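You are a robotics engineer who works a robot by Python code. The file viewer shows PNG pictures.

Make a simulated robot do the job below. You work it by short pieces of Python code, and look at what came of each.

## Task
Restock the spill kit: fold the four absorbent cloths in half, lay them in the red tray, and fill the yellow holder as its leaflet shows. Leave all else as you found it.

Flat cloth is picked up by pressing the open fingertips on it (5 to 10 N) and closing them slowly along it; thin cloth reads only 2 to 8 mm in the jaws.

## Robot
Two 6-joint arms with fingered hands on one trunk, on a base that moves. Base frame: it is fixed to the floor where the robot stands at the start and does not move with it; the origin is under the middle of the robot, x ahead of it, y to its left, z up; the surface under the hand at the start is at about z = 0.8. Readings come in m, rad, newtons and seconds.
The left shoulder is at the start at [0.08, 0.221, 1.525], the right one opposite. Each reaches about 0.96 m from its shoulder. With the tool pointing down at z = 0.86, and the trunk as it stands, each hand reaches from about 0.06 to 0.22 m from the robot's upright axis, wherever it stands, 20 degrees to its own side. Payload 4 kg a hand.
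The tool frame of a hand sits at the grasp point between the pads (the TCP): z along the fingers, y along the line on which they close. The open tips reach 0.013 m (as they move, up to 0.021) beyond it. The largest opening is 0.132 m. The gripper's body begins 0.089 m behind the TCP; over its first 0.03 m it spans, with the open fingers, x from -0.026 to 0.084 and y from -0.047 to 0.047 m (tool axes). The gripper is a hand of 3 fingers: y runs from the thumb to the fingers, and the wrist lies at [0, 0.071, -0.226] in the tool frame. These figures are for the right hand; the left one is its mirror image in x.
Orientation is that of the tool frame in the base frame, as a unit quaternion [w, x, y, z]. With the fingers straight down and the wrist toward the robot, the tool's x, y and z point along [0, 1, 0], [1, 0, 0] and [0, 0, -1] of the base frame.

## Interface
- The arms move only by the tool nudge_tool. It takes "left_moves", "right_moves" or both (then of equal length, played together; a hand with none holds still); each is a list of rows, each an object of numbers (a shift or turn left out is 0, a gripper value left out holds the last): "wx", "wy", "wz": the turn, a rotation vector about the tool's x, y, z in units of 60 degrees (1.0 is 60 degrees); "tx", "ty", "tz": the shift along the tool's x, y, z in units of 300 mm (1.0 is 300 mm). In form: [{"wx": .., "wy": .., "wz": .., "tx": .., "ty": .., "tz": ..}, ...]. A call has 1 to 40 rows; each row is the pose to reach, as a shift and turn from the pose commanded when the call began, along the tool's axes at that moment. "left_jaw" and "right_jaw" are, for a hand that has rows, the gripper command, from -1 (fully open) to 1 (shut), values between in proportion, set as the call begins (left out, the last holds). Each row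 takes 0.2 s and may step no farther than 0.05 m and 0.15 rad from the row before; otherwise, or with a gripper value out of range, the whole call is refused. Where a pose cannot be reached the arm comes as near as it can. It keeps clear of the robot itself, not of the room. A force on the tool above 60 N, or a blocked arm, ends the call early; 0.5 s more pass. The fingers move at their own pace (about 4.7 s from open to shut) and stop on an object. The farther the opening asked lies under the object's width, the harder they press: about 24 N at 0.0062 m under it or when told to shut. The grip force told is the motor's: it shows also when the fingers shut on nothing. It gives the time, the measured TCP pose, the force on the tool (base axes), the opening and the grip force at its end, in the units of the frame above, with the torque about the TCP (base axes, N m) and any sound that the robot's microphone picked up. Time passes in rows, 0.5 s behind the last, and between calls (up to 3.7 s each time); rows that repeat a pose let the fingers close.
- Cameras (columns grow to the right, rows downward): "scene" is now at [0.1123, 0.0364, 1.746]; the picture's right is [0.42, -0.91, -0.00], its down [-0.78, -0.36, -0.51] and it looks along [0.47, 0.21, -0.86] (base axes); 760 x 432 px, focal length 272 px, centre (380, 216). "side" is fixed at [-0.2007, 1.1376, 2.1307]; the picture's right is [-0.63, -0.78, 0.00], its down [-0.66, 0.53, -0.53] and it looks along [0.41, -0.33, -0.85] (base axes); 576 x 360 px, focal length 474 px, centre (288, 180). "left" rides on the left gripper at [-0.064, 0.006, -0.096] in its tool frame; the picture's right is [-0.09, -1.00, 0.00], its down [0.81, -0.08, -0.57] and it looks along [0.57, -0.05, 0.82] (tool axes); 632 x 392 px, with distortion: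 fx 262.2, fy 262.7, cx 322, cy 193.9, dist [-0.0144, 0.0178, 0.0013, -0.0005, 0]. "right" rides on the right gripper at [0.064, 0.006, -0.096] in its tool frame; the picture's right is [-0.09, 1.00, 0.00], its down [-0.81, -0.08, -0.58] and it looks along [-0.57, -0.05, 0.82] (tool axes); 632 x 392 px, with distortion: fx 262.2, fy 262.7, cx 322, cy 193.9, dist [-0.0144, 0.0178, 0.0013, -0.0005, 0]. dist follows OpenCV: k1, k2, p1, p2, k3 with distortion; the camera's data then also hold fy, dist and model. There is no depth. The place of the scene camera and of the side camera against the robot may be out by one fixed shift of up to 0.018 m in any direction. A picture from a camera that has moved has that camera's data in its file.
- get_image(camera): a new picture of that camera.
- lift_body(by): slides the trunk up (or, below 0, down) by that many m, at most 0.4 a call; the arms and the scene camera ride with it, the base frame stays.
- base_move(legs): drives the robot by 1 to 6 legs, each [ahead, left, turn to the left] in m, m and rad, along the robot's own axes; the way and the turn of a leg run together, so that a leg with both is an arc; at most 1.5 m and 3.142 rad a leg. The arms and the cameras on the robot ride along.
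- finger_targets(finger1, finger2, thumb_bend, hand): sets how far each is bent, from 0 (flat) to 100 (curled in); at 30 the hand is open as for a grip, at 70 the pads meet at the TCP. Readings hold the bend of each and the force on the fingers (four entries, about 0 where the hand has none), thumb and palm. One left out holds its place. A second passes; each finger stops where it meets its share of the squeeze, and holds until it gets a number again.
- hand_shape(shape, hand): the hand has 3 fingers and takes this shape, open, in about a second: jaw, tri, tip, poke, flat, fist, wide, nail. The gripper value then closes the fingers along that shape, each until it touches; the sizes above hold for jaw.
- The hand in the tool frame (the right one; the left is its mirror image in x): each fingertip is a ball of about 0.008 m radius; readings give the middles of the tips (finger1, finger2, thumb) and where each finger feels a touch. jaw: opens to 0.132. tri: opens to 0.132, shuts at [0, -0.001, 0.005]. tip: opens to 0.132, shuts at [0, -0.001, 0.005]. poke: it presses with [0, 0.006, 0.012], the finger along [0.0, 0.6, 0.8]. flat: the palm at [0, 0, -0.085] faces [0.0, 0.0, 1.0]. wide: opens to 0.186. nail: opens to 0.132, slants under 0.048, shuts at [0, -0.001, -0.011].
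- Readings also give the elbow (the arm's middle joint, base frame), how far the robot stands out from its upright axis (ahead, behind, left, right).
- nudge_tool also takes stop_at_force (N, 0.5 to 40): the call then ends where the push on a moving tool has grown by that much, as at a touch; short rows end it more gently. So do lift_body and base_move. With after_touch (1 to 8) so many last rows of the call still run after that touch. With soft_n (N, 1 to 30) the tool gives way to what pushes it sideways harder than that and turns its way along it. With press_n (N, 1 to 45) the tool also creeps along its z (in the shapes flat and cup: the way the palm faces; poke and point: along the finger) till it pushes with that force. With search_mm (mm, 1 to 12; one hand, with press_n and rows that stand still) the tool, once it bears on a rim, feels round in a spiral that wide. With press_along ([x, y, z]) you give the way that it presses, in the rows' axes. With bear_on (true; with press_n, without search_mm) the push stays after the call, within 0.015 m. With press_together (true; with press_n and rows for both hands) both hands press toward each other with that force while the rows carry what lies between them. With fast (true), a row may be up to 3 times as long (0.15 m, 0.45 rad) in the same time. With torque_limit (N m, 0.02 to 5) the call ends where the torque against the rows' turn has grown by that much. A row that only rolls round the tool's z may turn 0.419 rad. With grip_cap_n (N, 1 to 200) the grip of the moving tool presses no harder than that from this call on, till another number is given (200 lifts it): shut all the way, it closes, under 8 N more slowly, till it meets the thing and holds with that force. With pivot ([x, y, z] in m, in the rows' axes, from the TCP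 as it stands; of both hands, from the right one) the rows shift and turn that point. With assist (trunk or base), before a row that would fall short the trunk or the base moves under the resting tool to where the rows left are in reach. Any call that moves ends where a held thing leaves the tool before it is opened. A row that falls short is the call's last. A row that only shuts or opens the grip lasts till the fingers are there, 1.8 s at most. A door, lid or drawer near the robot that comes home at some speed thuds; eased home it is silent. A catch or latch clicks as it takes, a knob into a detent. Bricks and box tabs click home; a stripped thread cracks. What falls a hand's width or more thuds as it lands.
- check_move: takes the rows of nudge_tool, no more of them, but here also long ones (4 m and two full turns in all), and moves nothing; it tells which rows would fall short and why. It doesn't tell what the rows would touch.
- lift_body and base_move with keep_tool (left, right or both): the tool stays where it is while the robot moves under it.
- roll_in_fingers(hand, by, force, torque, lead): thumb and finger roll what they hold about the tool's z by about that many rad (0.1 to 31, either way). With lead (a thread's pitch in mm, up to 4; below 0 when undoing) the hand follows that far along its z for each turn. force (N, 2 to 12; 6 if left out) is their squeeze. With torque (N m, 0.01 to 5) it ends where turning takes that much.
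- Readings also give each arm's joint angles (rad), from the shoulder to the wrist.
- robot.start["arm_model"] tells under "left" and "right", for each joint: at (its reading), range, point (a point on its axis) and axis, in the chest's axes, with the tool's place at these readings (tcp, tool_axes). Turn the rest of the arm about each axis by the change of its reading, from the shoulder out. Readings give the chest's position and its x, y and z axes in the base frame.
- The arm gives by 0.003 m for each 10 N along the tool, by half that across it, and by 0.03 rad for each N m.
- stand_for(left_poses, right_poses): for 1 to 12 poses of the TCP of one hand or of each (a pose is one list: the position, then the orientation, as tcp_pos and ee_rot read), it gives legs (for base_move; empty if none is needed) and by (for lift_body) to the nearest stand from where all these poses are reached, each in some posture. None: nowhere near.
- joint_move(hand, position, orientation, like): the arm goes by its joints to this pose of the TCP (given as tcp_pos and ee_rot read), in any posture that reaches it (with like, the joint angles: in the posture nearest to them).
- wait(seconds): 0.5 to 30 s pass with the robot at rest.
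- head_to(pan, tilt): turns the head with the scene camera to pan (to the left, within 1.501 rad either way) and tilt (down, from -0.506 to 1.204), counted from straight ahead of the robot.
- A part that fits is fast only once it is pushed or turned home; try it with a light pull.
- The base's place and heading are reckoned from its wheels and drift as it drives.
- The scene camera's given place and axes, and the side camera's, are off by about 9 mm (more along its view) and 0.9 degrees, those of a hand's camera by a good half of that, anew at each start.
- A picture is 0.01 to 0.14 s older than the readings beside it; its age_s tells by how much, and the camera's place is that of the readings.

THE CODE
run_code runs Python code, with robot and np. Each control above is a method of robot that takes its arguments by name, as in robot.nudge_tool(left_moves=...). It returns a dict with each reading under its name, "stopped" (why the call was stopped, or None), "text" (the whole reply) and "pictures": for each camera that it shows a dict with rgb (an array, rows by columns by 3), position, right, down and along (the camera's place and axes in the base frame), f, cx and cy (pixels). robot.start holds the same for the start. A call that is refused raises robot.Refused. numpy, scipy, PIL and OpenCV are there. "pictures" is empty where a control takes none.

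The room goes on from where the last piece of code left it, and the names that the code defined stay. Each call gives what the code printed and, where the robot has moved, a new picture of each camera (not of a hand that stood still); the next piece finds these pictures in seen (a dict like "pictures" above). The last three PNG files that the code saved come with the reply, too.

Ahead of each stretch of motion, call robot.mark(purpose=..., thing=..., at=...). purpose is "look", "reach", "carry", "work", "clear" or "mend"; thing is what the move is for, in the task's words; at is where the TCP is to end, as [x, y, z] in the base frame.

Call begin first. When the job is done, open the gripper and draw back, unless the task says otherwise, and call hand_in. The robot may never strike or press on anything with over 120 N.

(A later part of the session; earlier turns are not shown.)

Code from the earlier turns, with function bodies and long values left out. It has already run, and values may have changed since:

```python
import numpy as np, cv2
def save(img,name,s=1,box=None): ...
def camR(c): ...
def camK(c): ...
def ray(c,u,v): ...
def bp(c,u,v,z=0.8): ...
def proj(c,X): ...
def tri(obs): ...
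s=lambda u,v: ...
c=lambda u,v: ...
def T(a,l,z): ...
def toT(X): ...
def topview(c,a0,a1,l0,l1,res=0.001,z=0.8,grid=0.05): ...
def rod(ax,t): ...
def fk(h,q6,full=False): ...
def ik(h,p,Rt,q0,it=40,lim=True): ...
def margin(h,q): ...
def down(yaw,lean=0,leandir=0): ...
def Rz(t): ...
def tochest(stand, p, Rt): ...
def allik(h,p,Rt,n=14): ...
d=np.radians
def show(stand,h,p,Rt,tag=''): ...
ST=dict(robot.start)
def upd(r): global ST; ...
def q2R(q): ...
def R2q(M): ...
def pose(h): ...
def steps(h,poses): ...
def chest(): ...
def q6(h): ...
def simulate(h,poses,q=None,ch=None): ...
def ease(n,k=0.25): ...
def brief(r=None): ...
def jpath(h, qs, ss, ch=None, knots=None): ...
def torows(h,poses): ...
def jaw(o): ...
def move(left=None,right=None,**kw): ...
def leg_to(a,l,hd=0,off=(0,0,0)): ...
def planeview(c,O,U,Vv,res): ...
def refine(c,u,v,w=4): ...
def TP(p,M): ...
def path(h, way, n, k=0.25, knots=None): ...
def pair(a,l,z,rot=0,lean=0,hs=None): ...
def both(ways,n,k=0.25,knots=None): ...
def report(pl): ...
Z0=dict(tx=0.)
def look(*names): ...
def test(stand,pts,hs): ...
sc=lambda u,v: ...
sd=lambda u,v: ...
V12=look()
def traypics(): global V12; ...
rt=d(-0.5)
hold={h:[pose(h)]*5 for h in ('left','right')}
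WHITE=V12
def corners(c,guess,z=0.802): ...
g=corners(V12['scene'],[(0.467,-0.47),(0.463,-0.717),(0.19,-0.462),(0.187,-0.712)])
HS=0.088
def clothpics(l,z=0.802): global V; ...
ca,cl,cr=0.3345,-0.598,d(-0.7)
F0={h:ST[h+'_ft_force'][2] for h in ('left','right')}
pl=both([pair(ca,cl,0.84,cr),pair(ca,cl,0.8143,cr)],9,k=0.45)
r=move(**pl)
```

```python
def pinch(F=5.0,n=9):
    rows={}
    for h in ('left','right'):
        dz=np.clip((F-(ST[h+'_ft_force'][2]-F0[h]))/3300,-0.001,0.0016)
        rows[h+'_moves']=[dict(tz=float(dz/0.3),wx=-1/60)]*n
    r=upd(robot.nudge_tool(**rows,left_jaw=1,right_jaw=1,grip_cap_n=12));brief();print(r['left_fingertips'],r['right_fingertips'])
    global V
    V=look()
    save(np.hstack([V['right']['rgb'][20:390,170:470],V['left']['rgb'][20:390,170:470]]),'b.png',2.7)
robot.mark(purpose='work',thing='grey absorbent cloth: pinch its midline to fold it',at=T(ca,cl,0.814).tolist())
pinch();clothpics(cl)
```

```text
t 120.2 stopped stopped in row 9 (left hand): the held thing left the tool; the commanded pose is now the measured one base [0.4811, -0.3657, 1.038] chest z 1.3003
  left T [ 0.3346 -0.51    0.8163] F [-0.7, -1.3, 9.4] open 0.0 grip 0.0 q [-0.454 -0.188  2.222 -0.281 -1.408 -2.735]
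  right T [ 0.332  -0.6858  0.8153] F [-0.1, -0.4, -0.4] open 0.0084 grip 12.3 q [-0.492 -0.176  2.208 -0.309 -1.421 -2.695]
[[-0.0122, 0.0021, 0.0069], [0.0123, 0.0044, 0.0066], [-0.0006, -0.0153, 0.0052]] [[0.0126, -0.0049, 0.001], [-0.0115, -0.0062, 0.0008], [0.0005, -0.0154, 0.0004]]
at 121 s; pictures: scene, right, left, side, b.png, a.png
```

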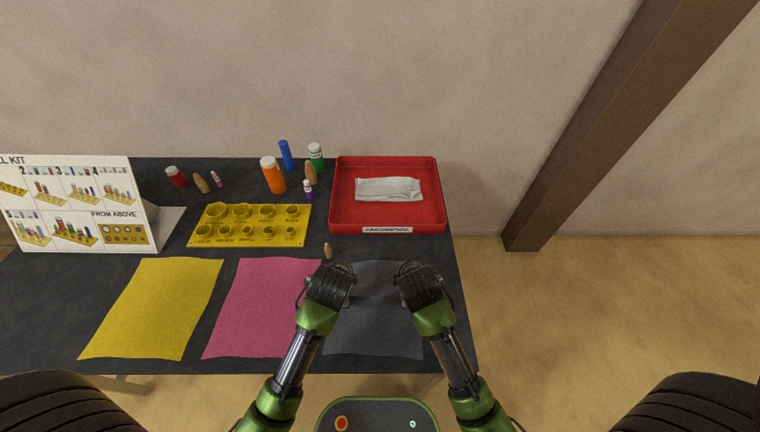

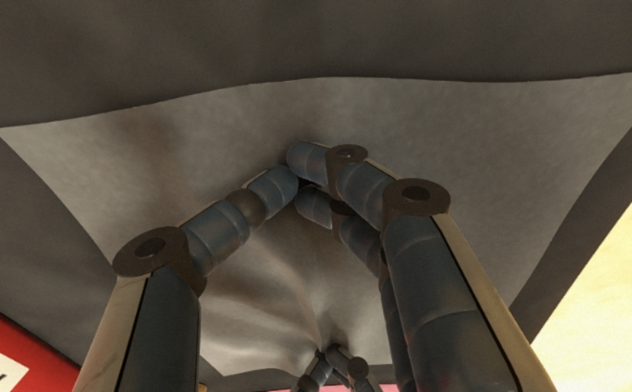

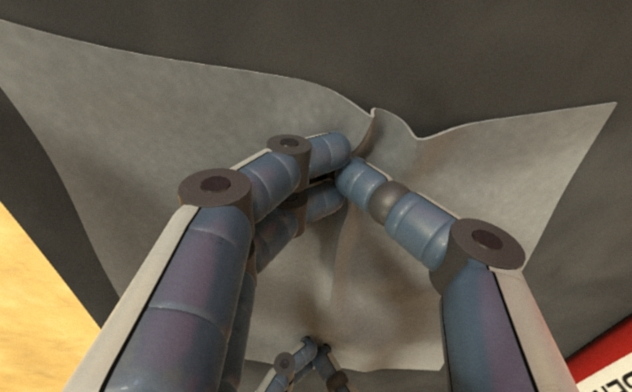

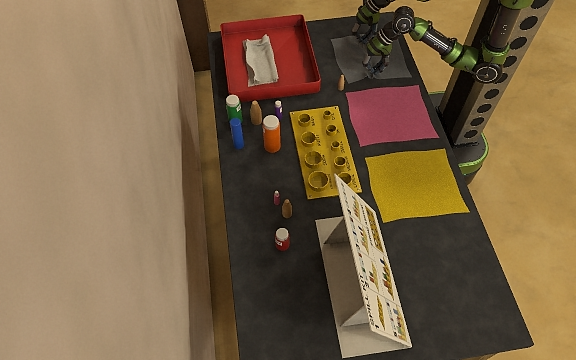

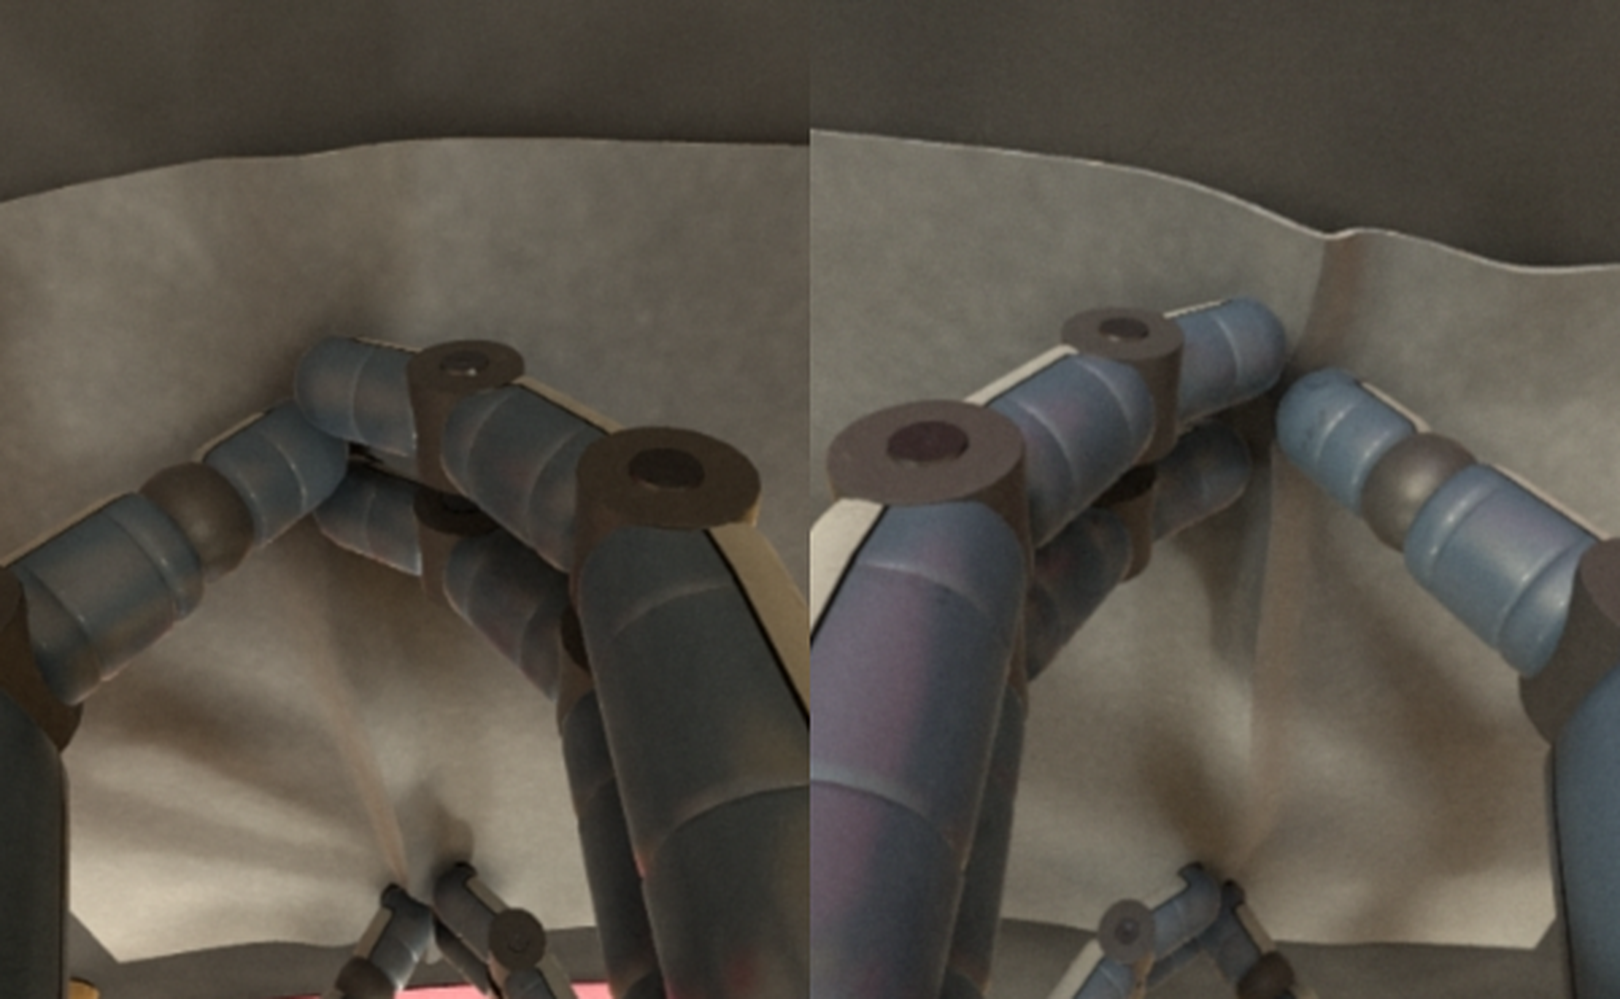

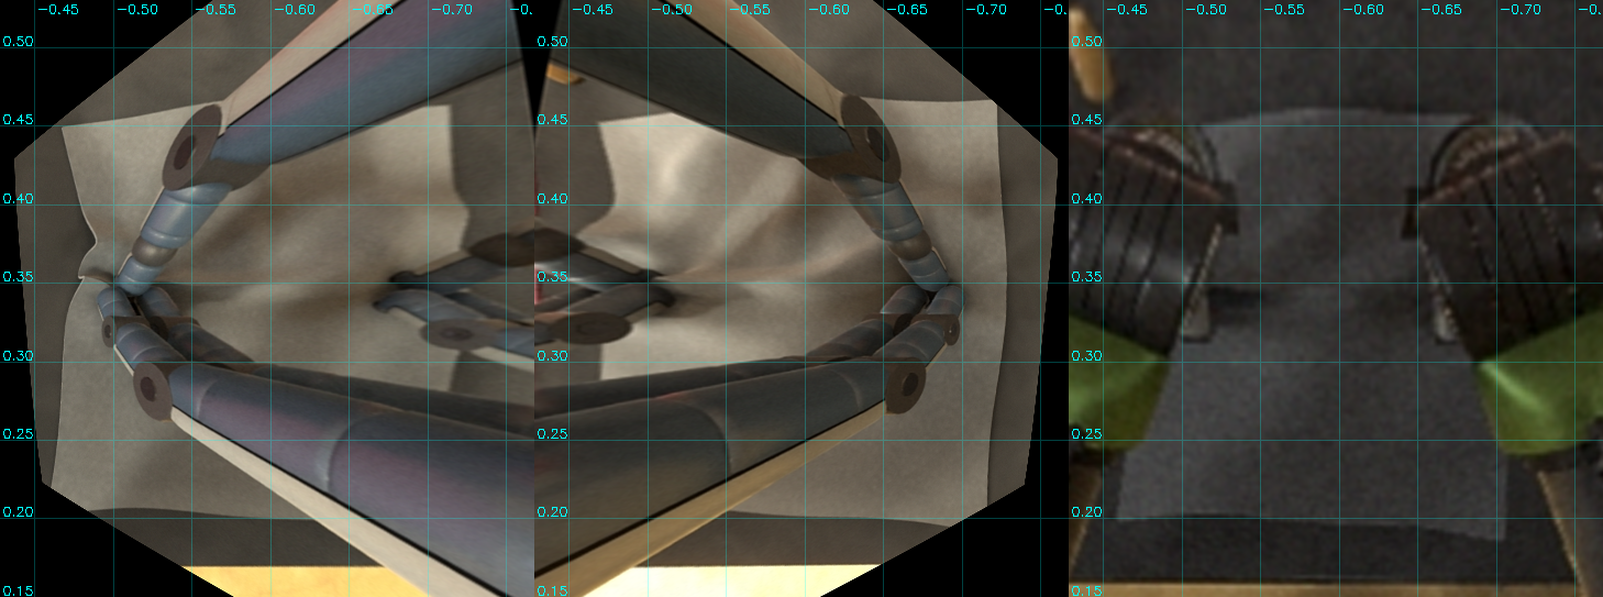

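```python
V=look();brief(upd(robot.get_image(camera='left')))
save(V['left']['rgb'],'a.png',2.5);save(V['right']['rgb'],'b.png',2.5)
save(cv2.convertScaleAbs(V['side']['rgb'],alpha=2.2),'c.png',12,(320,20,425,100))
```

```text
Traceback (most recent call last):
  File "code48", line 2, in <module>
    V=look();brief(upd(robot.get_image(camera='left')))
             ~~~~~^^^^^^^^^^^^^^^^^^^^^^^^^^^^^^^^^^^^^
  File "code7", line 35, in brief
    print('t',r.get('t'),'stopped',r.get('stopped'),'base',r.get('robot x, y, heading'),'chest z',r['chest position'][2])
                                                                                                  ~^^^^^^^^^^^^^^^^^^
KeyError: 'chest position'
at 121 s; pictures: none, as the robot has not moved
```

```python
save(V['left']['rgb'],'a.png',2.5);save(V['right']['rgb'],'b.png',2.5)
save(cv2.convertScaleAbs(V['side']['rgb'],alpha=2.2),'c.png',12,(320,20,425,100))
```

```text
at 121 s; pictures: a.png, b.png, c.png
```

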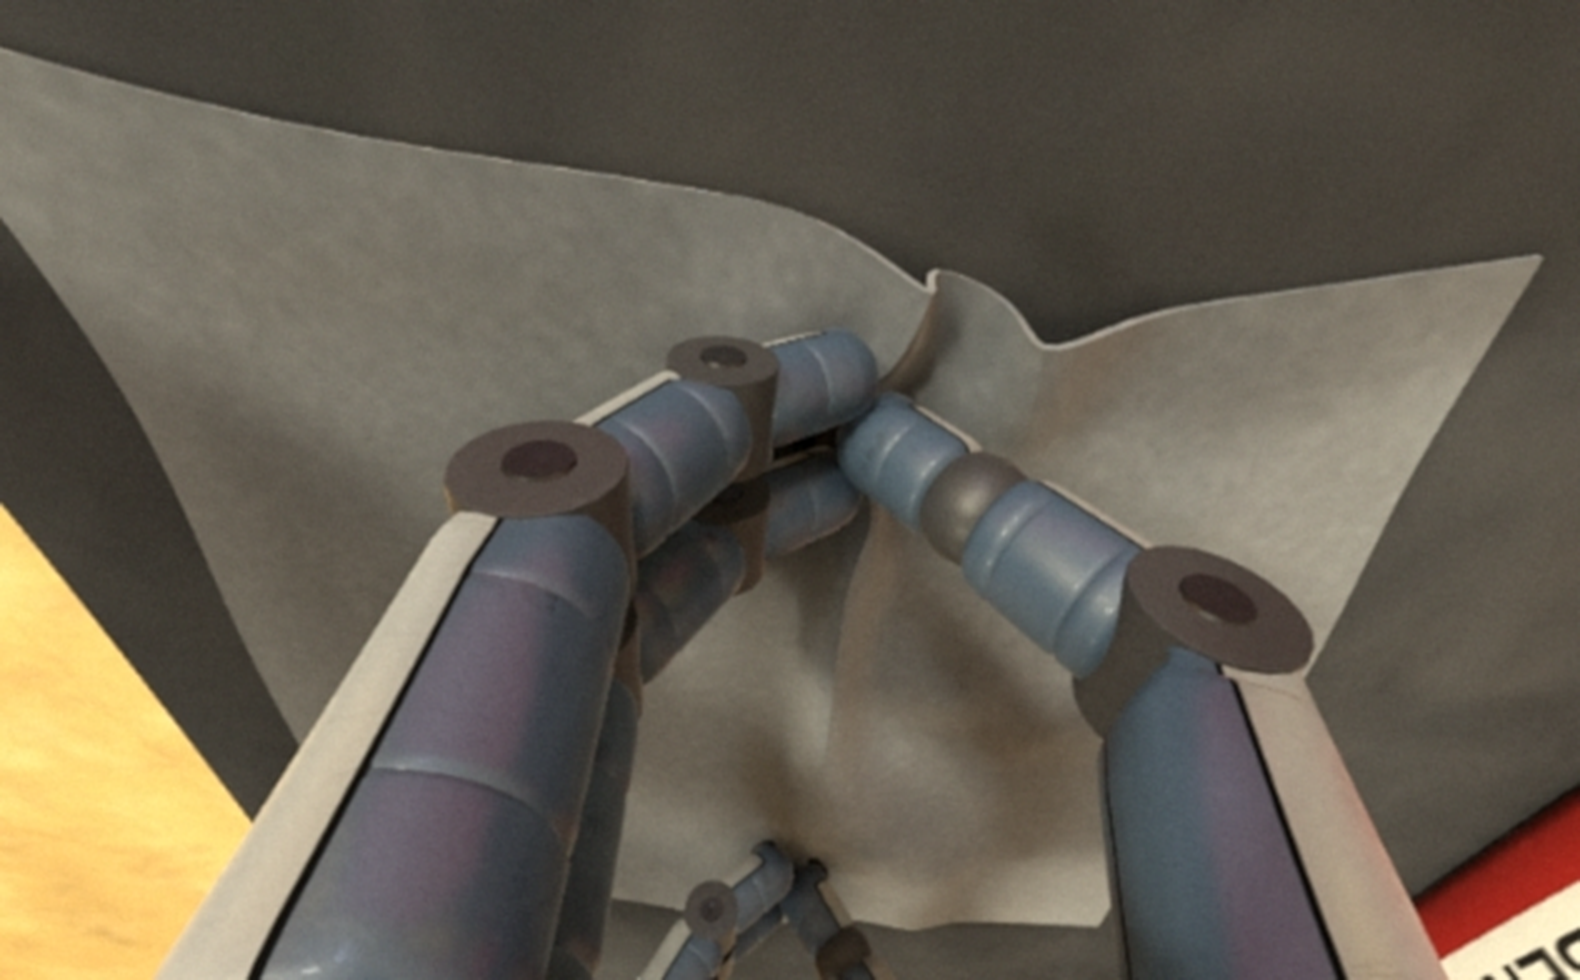

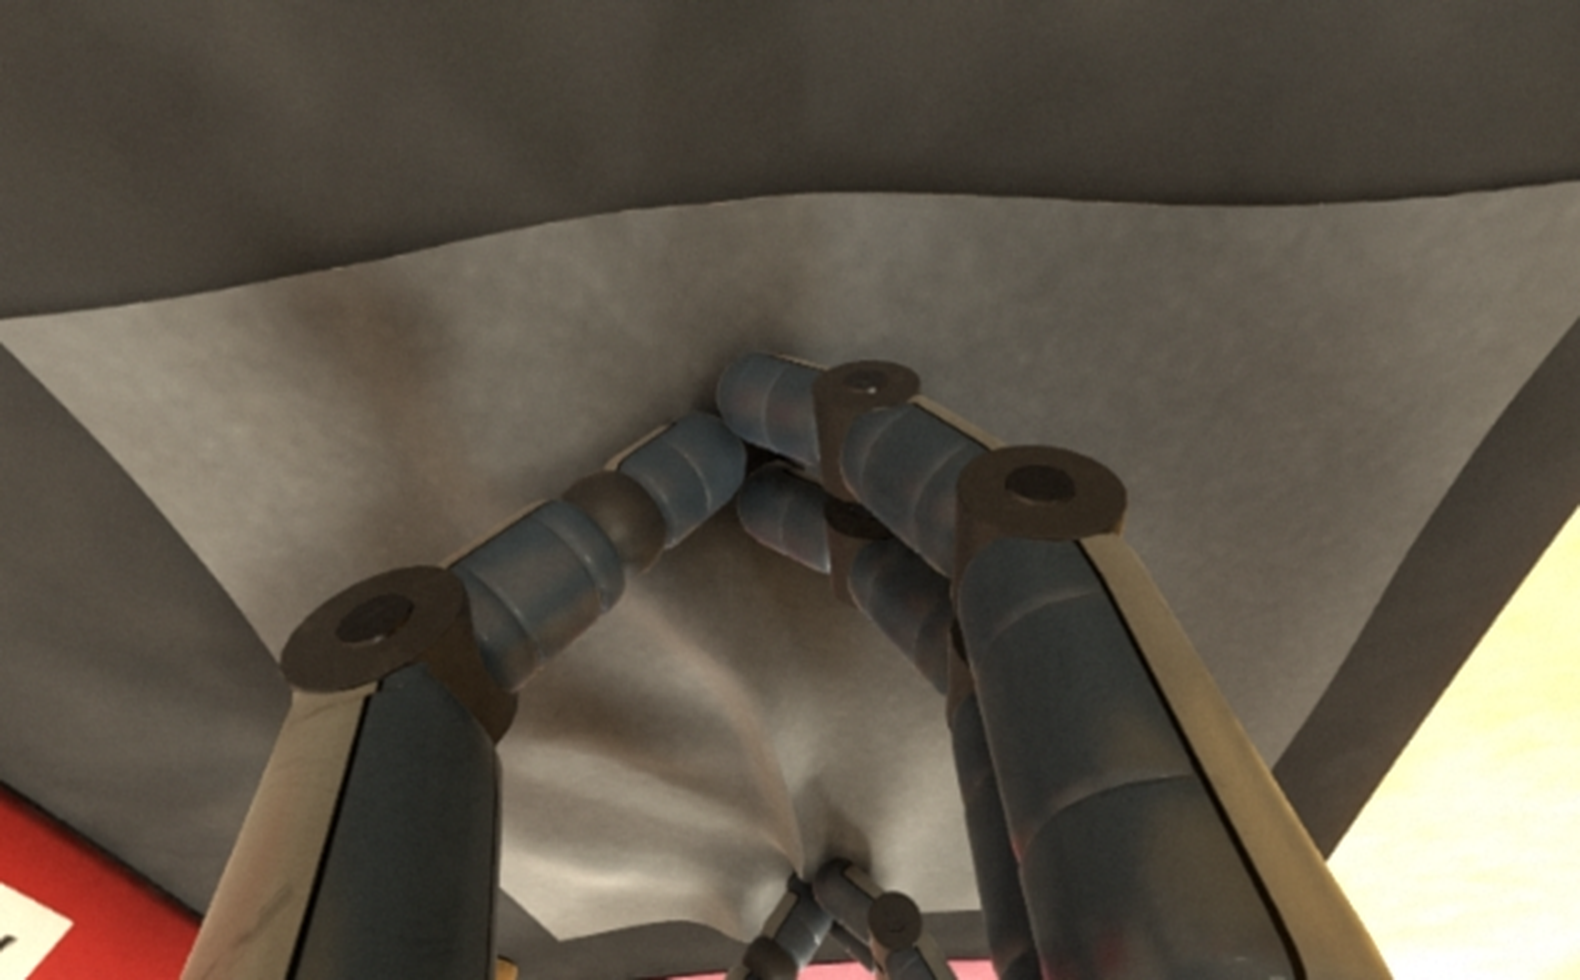

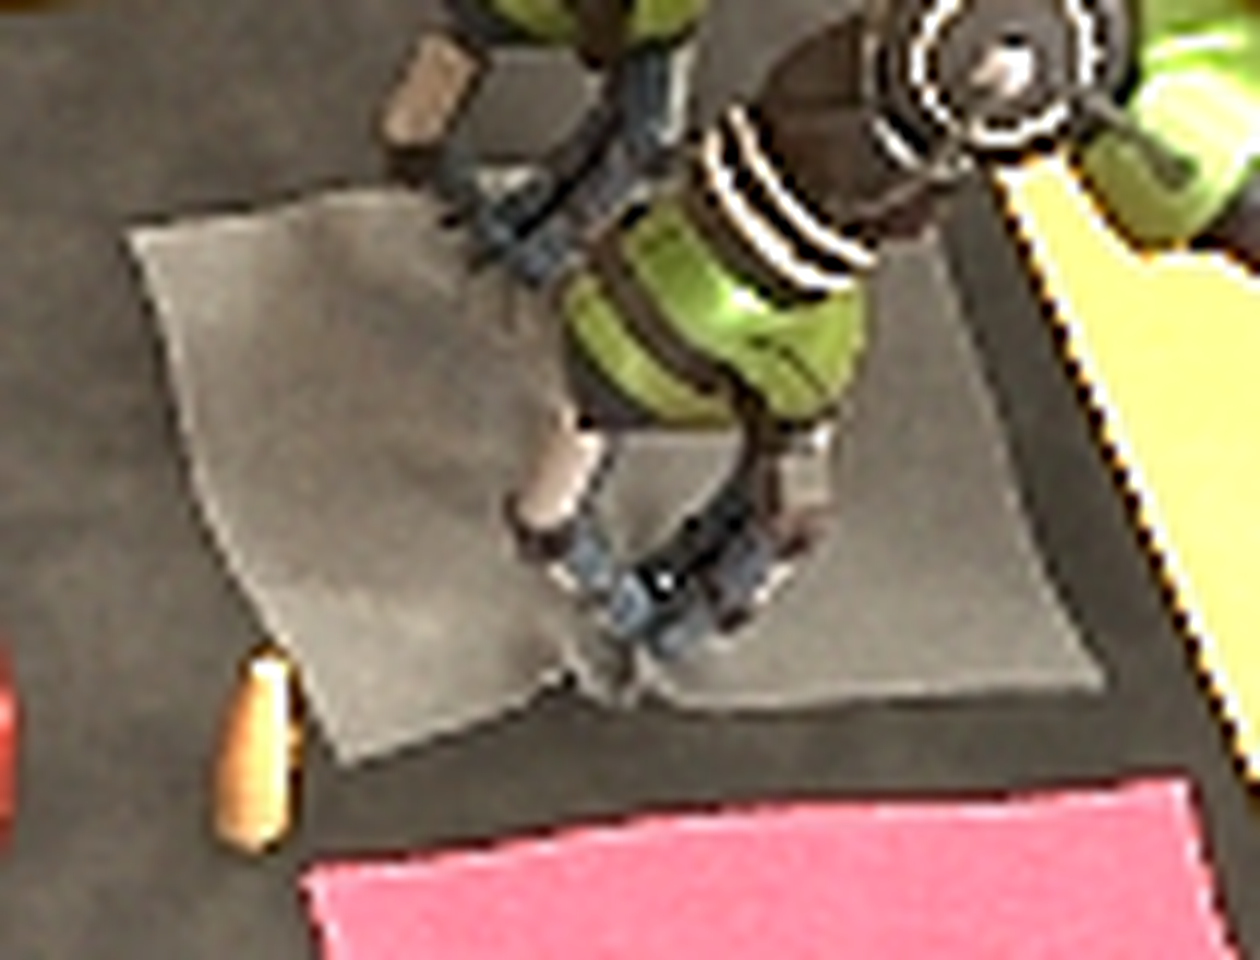

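```python
robot.mark(purpose='mend',thing='grey absorbent cloth: smooth the wave and go to its far corners',at=T(0.435,-0.597,0.83).tolist())
hold={h:[pose(h)]*7 for h in ('left','right')}
pl=both([pair(0.35,cl,0.84,cr),pair(0.42,-0.597,0.845,cr,hs=0.097),pair(0.433,-0.597,0.832,cr,hs=0.098)],9,k=0.3)
pl={h:hold[h]+pl[h] for h in pl};report(pl)
r=move(**pl,left_jaw=jaw(0.042),right_jaw=jaw(0.042));brief();clothpics(cl)
```

```text
left steps [0.019 0.008] err 0.0001 margin [1.42 0.97 0.34 2.59 0.55 0.13] elbow z 0.924 q5 -1.39
right steps [0.019 0.009] err 0.0001 margin [1.38 0.99 0.35 2.56 0.54 0.18] elbow z 0.924 q5 -1.4
t 126.2 stopped None base [0.4811, -0.3657, 1.038] chest z 1.3003
  left T [ 0.4348 -0.4986  0.8292] F [0.7, 1.3, 2.6] open 0.042 grip 0.3 q [-0.312  0.047  2.018 -0.199 -1.398 -2.866]
  right T [ 0.4321 -0.6948  0.8325] F [-1.0, -0.4, -0.7] open 0.0424 grip 0.0 q [-0.353  0.056  2.016 -0.23  -1.405 -2.824]
at 126 s; pictures: scene, right, left, side, a.png
```

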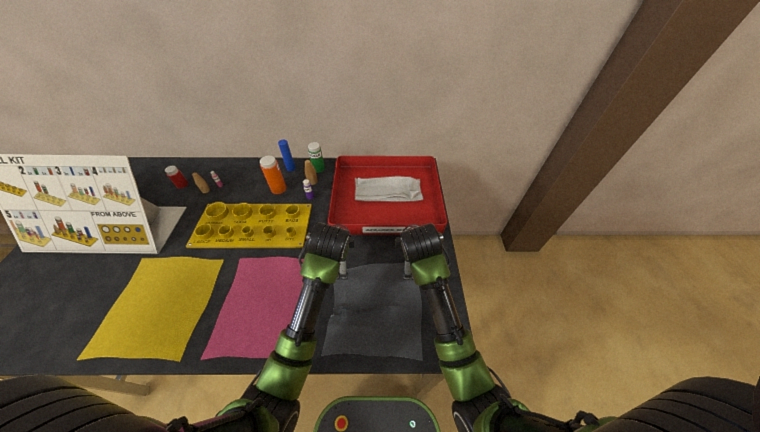

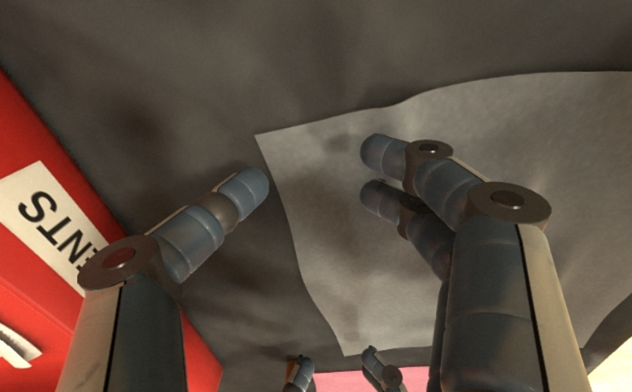

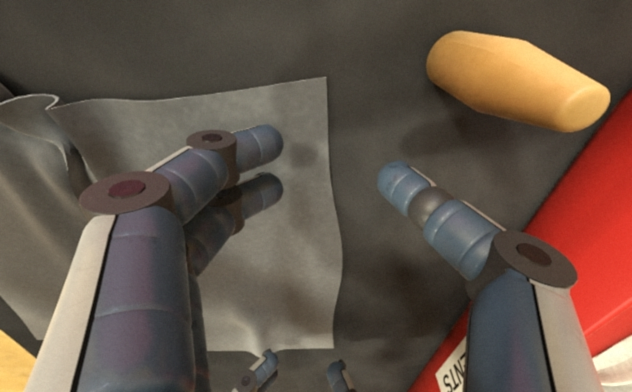

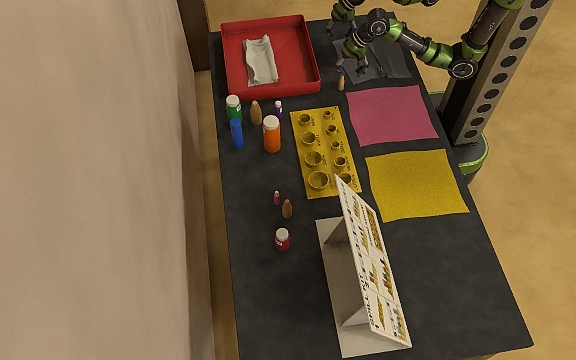

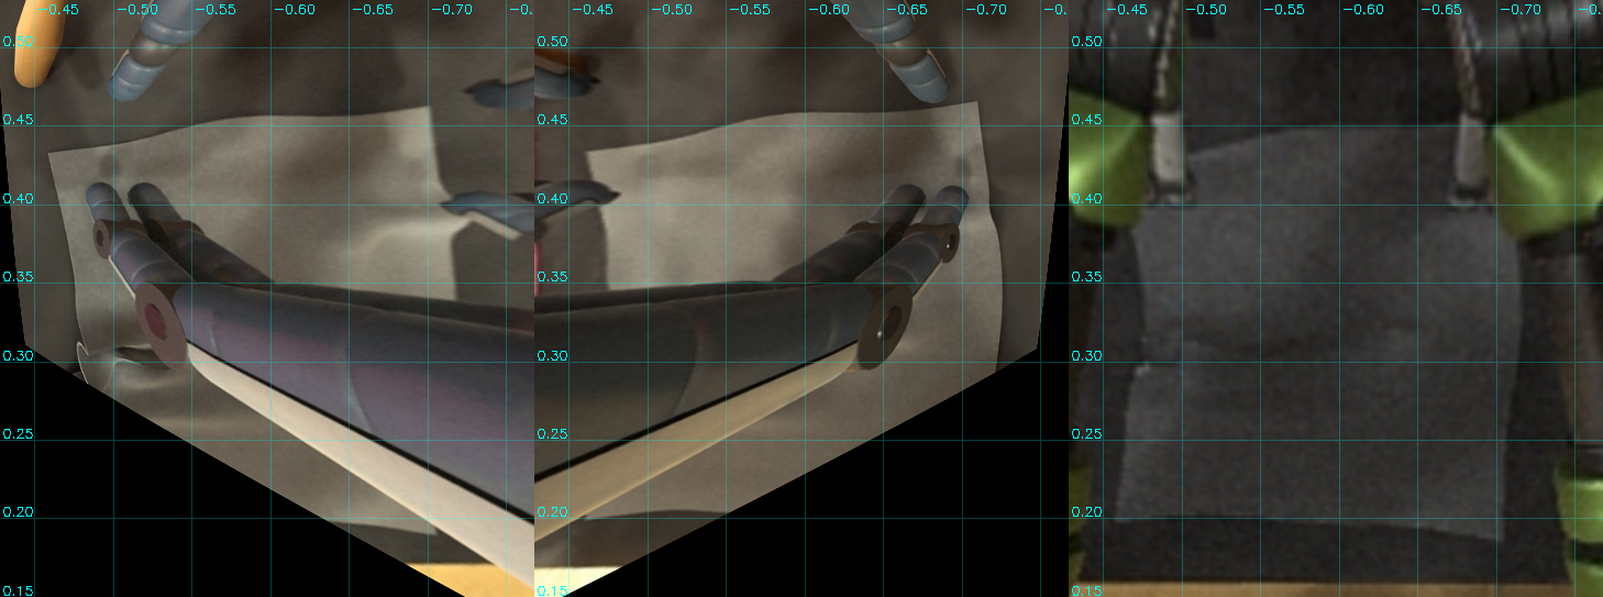

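```python
def cornerpinch(PLp,PRp,name,n=5):
    robot.mark(purpose='reach',thing=name+': its far corners',at=((PLp[0]+PRp[0])/2).tolist())
    pl={}
    for h,(p,M) in (('left',PLp),('right',PRp)):
        pl[h]=path(h,[(p+[0,0,min(0.012,0.6*(pose(h)[0][2]-p[2]))],M),(p,M)],n,k=0.4)
    report(pl);r=move(**pl);brief()
    robot.mark(purpose='work',thing=name+': pinch its far corners',at=((PLp[0]+PRp[0])/2).tolist())
    r=upd(robot.nudge_tool(left_moves=[Z0]*6,right_moves=[Z0]*6,press_n=8));brief()
    if r['left_ft_force'][2]<6.5 or r['right_ft_force'][2]<5: print('not pressed');return
    r=upd(robot.nudge_tool(left_moves=[Z0]*10,right_moves=[Z0]*10,press_n=8,left_jaw=1,right_jaw=1,grip_cap_n=12));brief();print(r['left_fingertips'],r['right_fingertips'])
    global V
    V=look()
    save(np.hstack([V['right']['rgb'][60:330,200:440],V['left']['rgb'][60:330,200:440]]),'b.png',3.3)
cornerpinch(TP([0.4004,-0.493,0.8165],down(np.pi+d(8))),TP([0.425,-0.6826,0.8165],down(np.pi+d(4))),'grey absorbent cloth',6)
```

```text
left steps [0.012 0.051] err 0.0001 margin [1.52 1.11 0.48 2.55 0.58 0.16] elbow z 0.925 q5 -1.4
right steps [0.006 0.034] err 0.0001 margin [1.49 1.19 0.56 2.64 0.61 0.13] elbow z 0.927 q5 -1.35
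t 128.4 stopped None base [0.4811, -0.3657, 1.038] chest z 1.3003
  left T [ 0.4002 -0.4933  0.8166] F [0.9, 0.8, 2.7] open 0.042 grip 0.0 q [-0.358 -0.047  2.082 -0.319 -1.403 -2.691]
  right T [ 0.4259 -0.6827  0.8158] F [-0.8, 0.1, 0.1] open 0.0426 grip 0.1 q [-0.375  0.033  1.991 -0.195 -1.351 -2.868]
t 129.8 stopped None base [0.4811, -0.3657, 1.038] chest z 1.3003
  left T [ 0.4004 -0.4934  0.815 ] F [0.0, 0.2, 7.8] open 0.0428 grip 0.1 q [-0.356 -0.045  2.073 -0.318 -1.4   -2.69 ]
  right T [ 0.4263 -0.6827  0.8154] F [-0.4, -1.0, 8.7] open 0.0416 grip 0.0 q [-0.374  0.035  1.984 -0.195 -1.347 -2.869]
t 134.3 stopped None base [0.4811, -0.3657, 1.038] chest z 1.3003
  left T [ 0.4002 -0.4936  0.8144] F [0.0, 0.8, 8.5] open 0.0086 grip 11.9 q [-0.356 -0.047  2.072 -0.318 -1.395 -2.69 ]
  right T [ 0.4249 -0.6826  0.8134] F [-1.9, -4.2, 8.0] open 0.0092 grip 11.6 q [-0.374  0.031  1.983 -0.194 -1.342 -2.868]
[[-0.0124, 0.0177, 0.0034], [0.0123, 0.0145, 0.0041], [-0.0001, -0.0005, 0.0001]] [[0.0123, 0.0124, 0.0029], [-0.0119, 0.0074, 0.0036], [0.0001, -0.0059, 0.0006]]
at 134 s; pictures: scene, right, left, side, b.png
```

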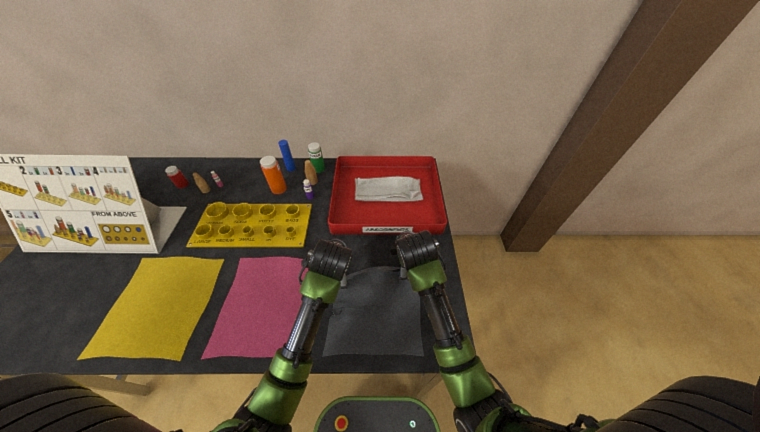

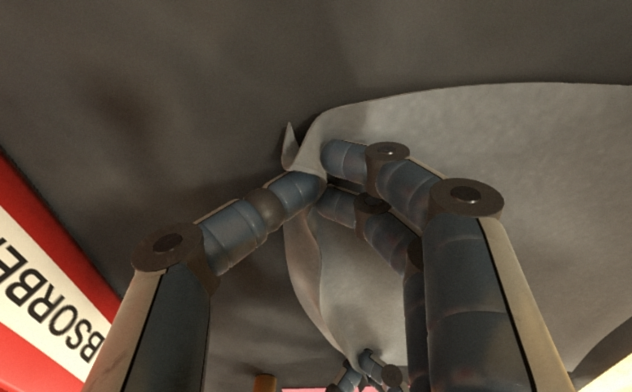

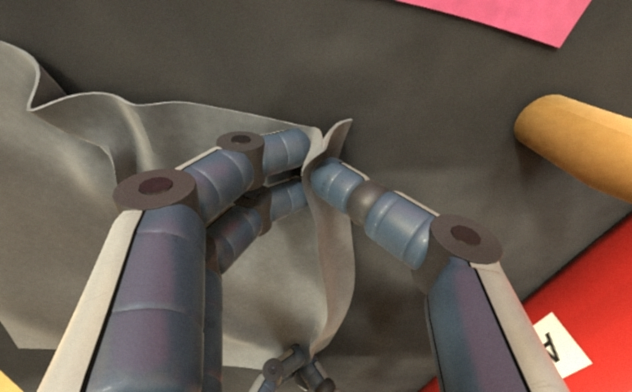

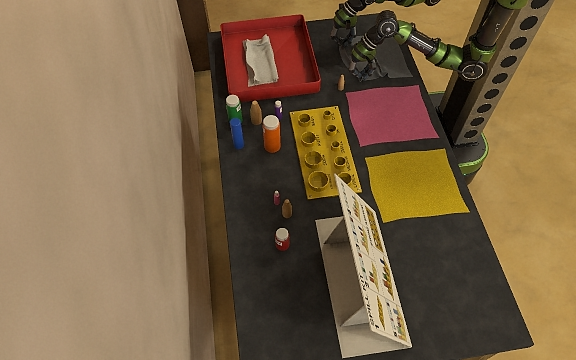

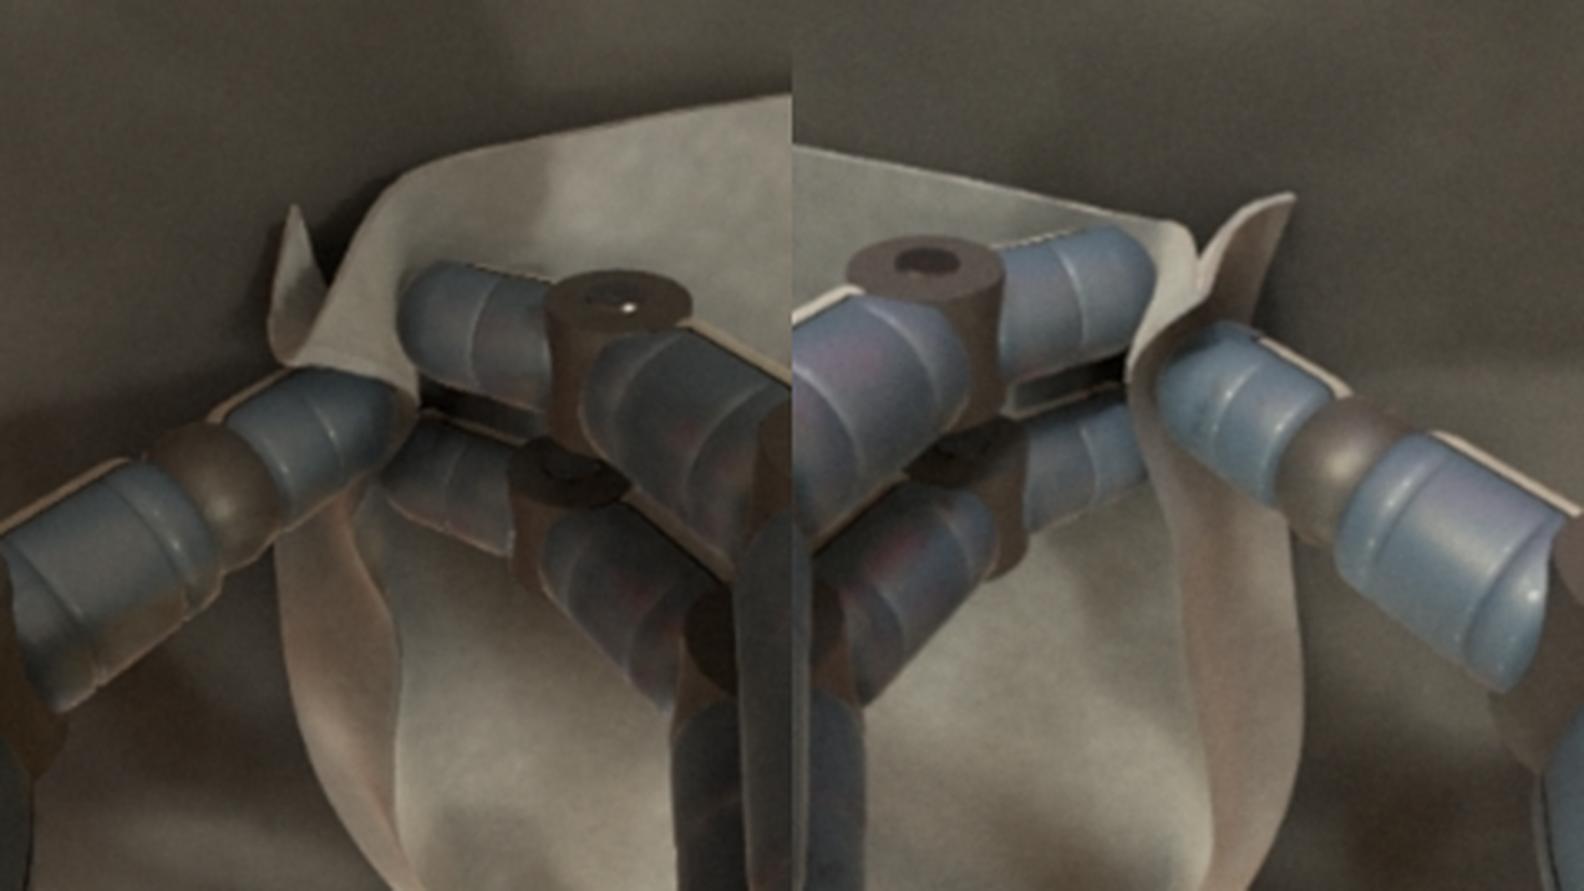

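```python
hs=0.094;tl=-0.628;rt=d(-0.5)
def sep(pl): return np.round([np.linalg.norm(a[0]-b[0]) for a,b in zip(pl['left'],pl['right'])],3)
pl=both([pair(0.425,-0.595,0.88,d(-3),d(4),hs),pair(0.44,-0.61,1.0,d(-1),d(16),hs),pair(0.50,-0.615,1.115,rt,d(27),hs),pair(0.64,-0.62,1.145,rt,d(28),hs),pair(0.775,tl,1.125,rt,d(27),hs),pair(0.808,tl,1.085,rt,d(25),hs)],36,k=0.2);report(pl);print(sep(pl))
rr=robot.check_move(left_moves=torows('left',pl['left']),right_moves=torows('right',pl['right']));print(rr['text'][:300])
```

```text
left steps [0.024 0.045] err 0.0002 margin [1.46 1.12 0.2  2.5  0.38 0.  ] elbow z 0.925 q5 -0.92
right steps [0.024 0.041] err 0.0073 margin [1.47 1.16 0.18 2.53 0.37 0.  ] elbow z 0.928 q5 -0.94
[0.19  0.19  0.189 0.189 0.189 0.189 0.187 0.187 0.187 0.188 0.189 0.188 0.188 0.188 0.188 0.188 0.188 0.188 0.188 0.188 0.188 0.188 0.188 0.188
 0.188 0.188 0.188 0.188 0.188 0.188 0.188 0.188 0.188 0.188 0.188 0.188]
every row is in reach
left fingertips at the last pose, as now bent (base frame): [[0.849, 0.429, 1.072], [0.87, 0.418, 1.073], [0.866, 0.435, 1.082]]
right fingertips at the last pose, as now bent (base frame): [[1.035, 0.324, 1.074], [1.016, 0.34, 1.076], [1.032, 0.344, 1.083]]
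at 134 s; pictures: scene, side
```

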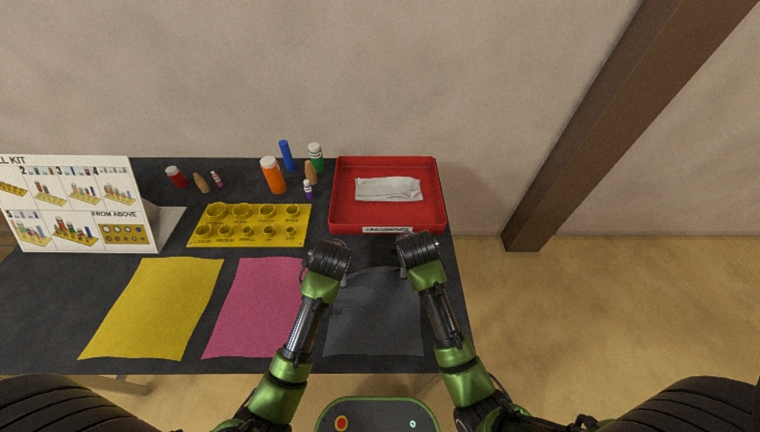

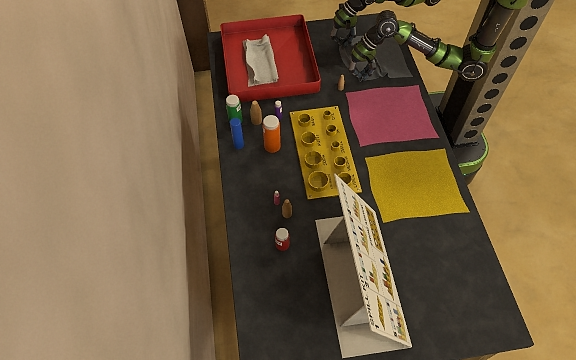

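```python
def pair(a,l,z,rot=0,lean=0,hs=None,toe=0):
    hs=hs or HS;o=Rz(rot)@np.array([0,hs,0])
    return {'left':TP(np.array([a,l,z])+o,down(np.pi+rot+toe,lean,rot)),'right':TP(np.array([a,l,z])-o,down(np.pi+rot-toe,lean,rot))}
to=d(5)
pl=both([pair(0.425,-0.595,0.88,d(-3),d(4),hs,to),pair(0.44,-0.61,1.0,d(-1),d(16),hs,to),pair(0.50,-0.615,1.115,rt,d(27),hs,to),pair(0.64,-0.62,1.145,rt,d(28),hs,to),pair(0.775,tl,1.125,rt,d(27),hs,to),pair(0.808,tl,1.085,rt,d(25),hs,to)],36,k=0.2);report(pl)
robot.mark(purpose='carry',thing='grey absorbent cloth to the red tray',at=T(0.808,tl,1.085).tolist())
r=move(**pl);brief();print(r['left_fingertips'],r['right_fingertips']);traypics()
```

```text
left steps [0.024 0.042] err 0.0001 margin [1.44 1.12 0.2  2.43 0.37 0.07] elbow z 0.925 q5 -0.94
right steps [0.024 0.053] err 0.0001 margin [1.45 1.16 0.19 2.46 0.37 0.05] elbow z 0.928 q5 -0.95
t 142.1 stopped None base [0.4811, -0.3657, 1.038] chest z 1.3003
  left T [ 0.8103 -0.5325  1.0825] F [1.6, 2.4, 4.8] open 0.0076 grip 12.0 q [-0.237  1.009  1.052 -0.339 -0.967 -2.775]
  right T [ 0.8091 -0.7222  1.0809] F [0.0, -1.1, -0.2] open 0.004 grip 11.7 q [-0.175  0.976  1.112 -0.265 -0.97  -2.85 ]
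[[-0.0123, 0.0153, 0.0037], [0.0117, 0.0125, 0.0043], [-0.0001, -0.0005, 0.0001]] [[0.0112, 0.0092, 0.0033], [-0.0123, 0.0062, 0.0054], [0.0007, -0.005, 0.0023]]
at 143 s; pictures: scene, right, left, side, a.png, b.png
```

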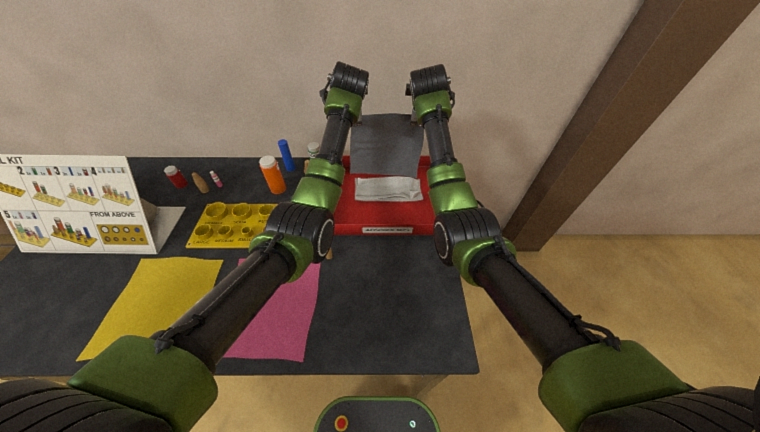

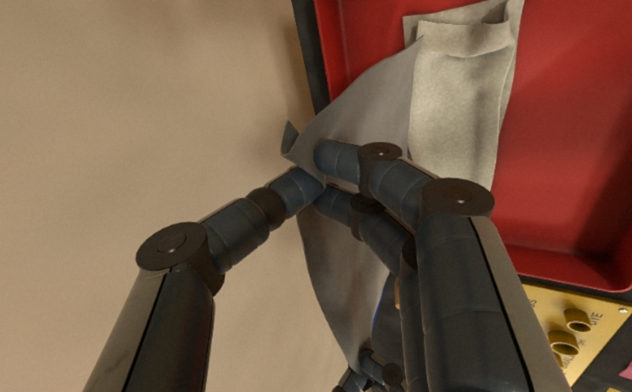

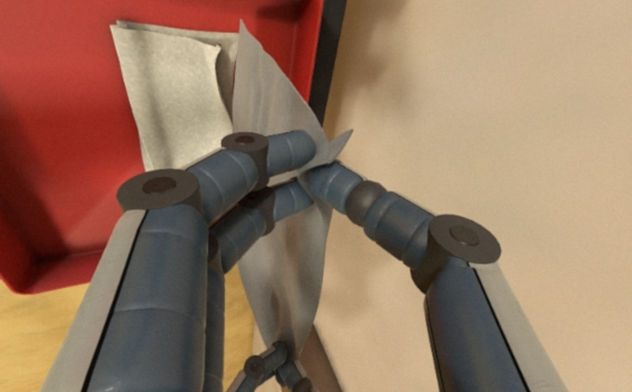

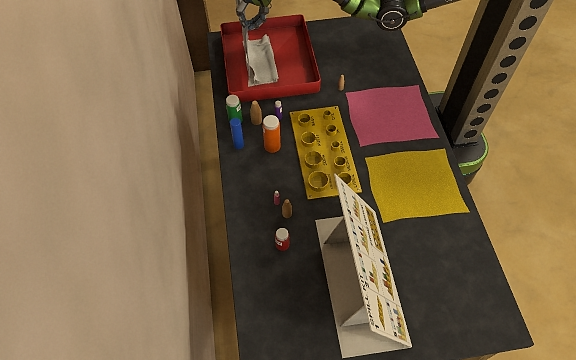

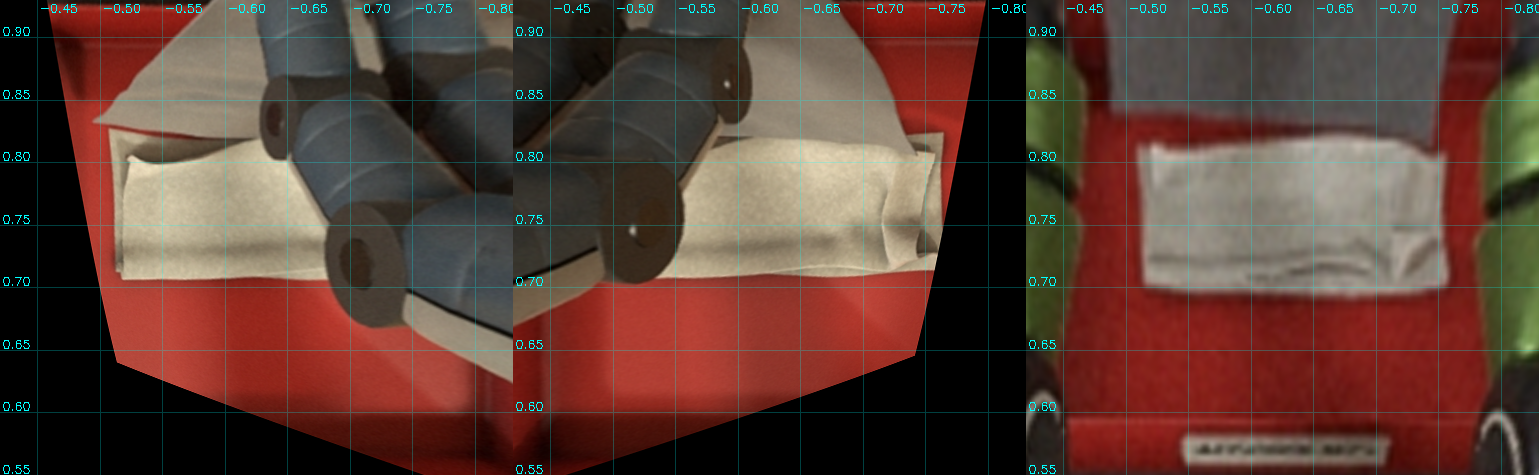

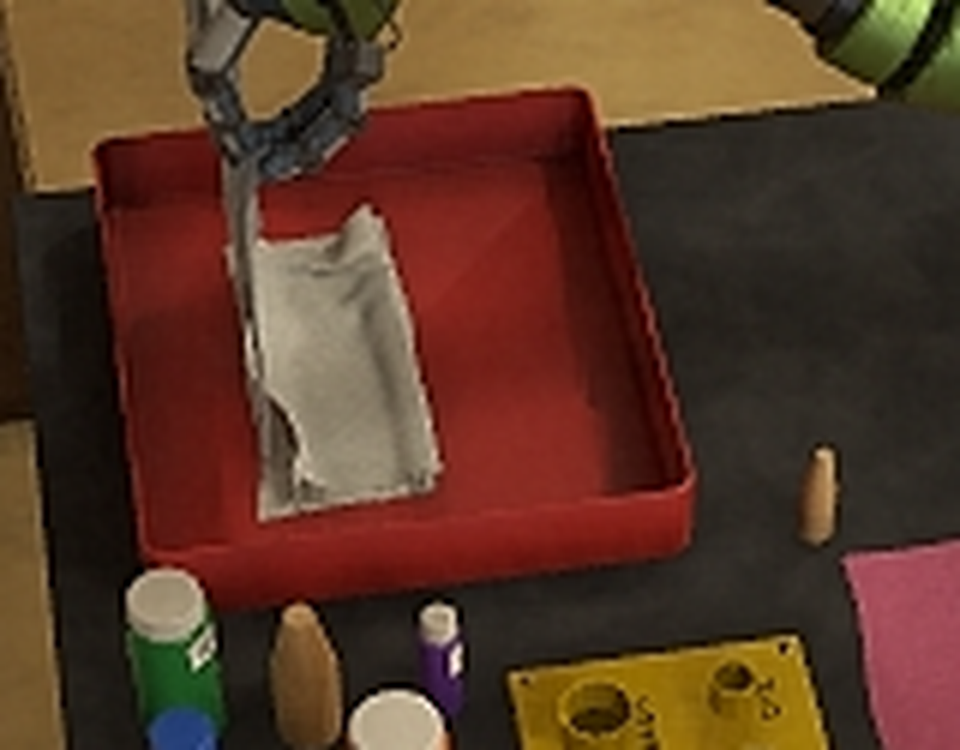

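```python
Vc=V12
for n,o in [('grey bl',[(Vc['left'],240,19),(Vc['scene'],350.5,171.5)]),('grey br',[(Vc['right'],423,37),(Vc['scene'],418,177)]),('white raised',[(Vc['left'],219,45),(WHITE['left'],405,97),(WHITE['right'],279,267)]),('white loop',[(WHITE['left'],310,288),(WHITE['right'],322,68)])]:
    X,e=tri(o);print(n,toT(X),e)
```

```text
grey bl [ 0.8247 -0.4929  0.8274] [array([0.3, 1.5]), array([-0.3,  0.1])]
grey br [ 0.8023 -0.7452  0.821 ] [array([ 1.2, -3.4]), array([-0.8, -0.3])]
white raised [ 0.8036 -0.5201  0.8258] [array([1.1, 1.4]), array([ 4.4, -0.1]), array([ 3.5, -0.6])]
white loop [ 0.7267 -0.7588  0.8292] [array([-2.7, -0.1]), array([-4.8,  0.6])]
at 143 s; pictures: none, as the robot has not moved
```

```python
tl=-0.636;r3=d(3)
robot.mark(purpose='work',thing='grey absorbent cloth: lay its first half in the red tray',at=T(0.614,tl,0.897).tolist())
pl=both([pair(0.789,tl,1.094,r3,d(25),hs,to),pair(0.781,tl,1.072,r3,d(25),hs,to),pair(0.766,tl,1.055,r3,d(25),hs,to),pair(0.70,tl,0.99,d(2),d(21),hs,to),pair(0.643,tl,0.931,d(1),d(17),hs,to),pair(0.616,tl,0.899,d(0.5),d(14),hs,to)],22,k=0.25,knots=[0,0.12,0.23,0.31,0.6,0.85,1]);report(pl)
r=move(**pl);brief();traypics()
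```

```text
left steps [0.019 0.018] err 0.0001 margin [1.54 1.15 0.95 2.44 0.83 0.24] elbow z 0.976 q5 -0.97
right steps [0.019 0.02 ] err 0.0001 margin [1.66 1.18 0.89 2.61 0.85 0.05] elbow z 0.97 q5 -0.96
t 147.4 stopped None base [0.4811, -0.3657, 1.038] chest z 1.3003
  left T [ 0.6134 -0.5424  0.8998] F [0.6, 1.9, 4.0] open 0.0076 grip 12.1 q [-0.33   0.426  1.641 -0.356 -1.185 -2.723]
  right T [ 0.6144 -0.7296  0.9009] F [-0.6, -0.5, -0.6] open 0.004 grip 11.7 q [-0.202  0.393  1.698 -0.216 -1.175 -2.873]
at 147 s; pictures: scene, right, left, side, a.png, b.png
```

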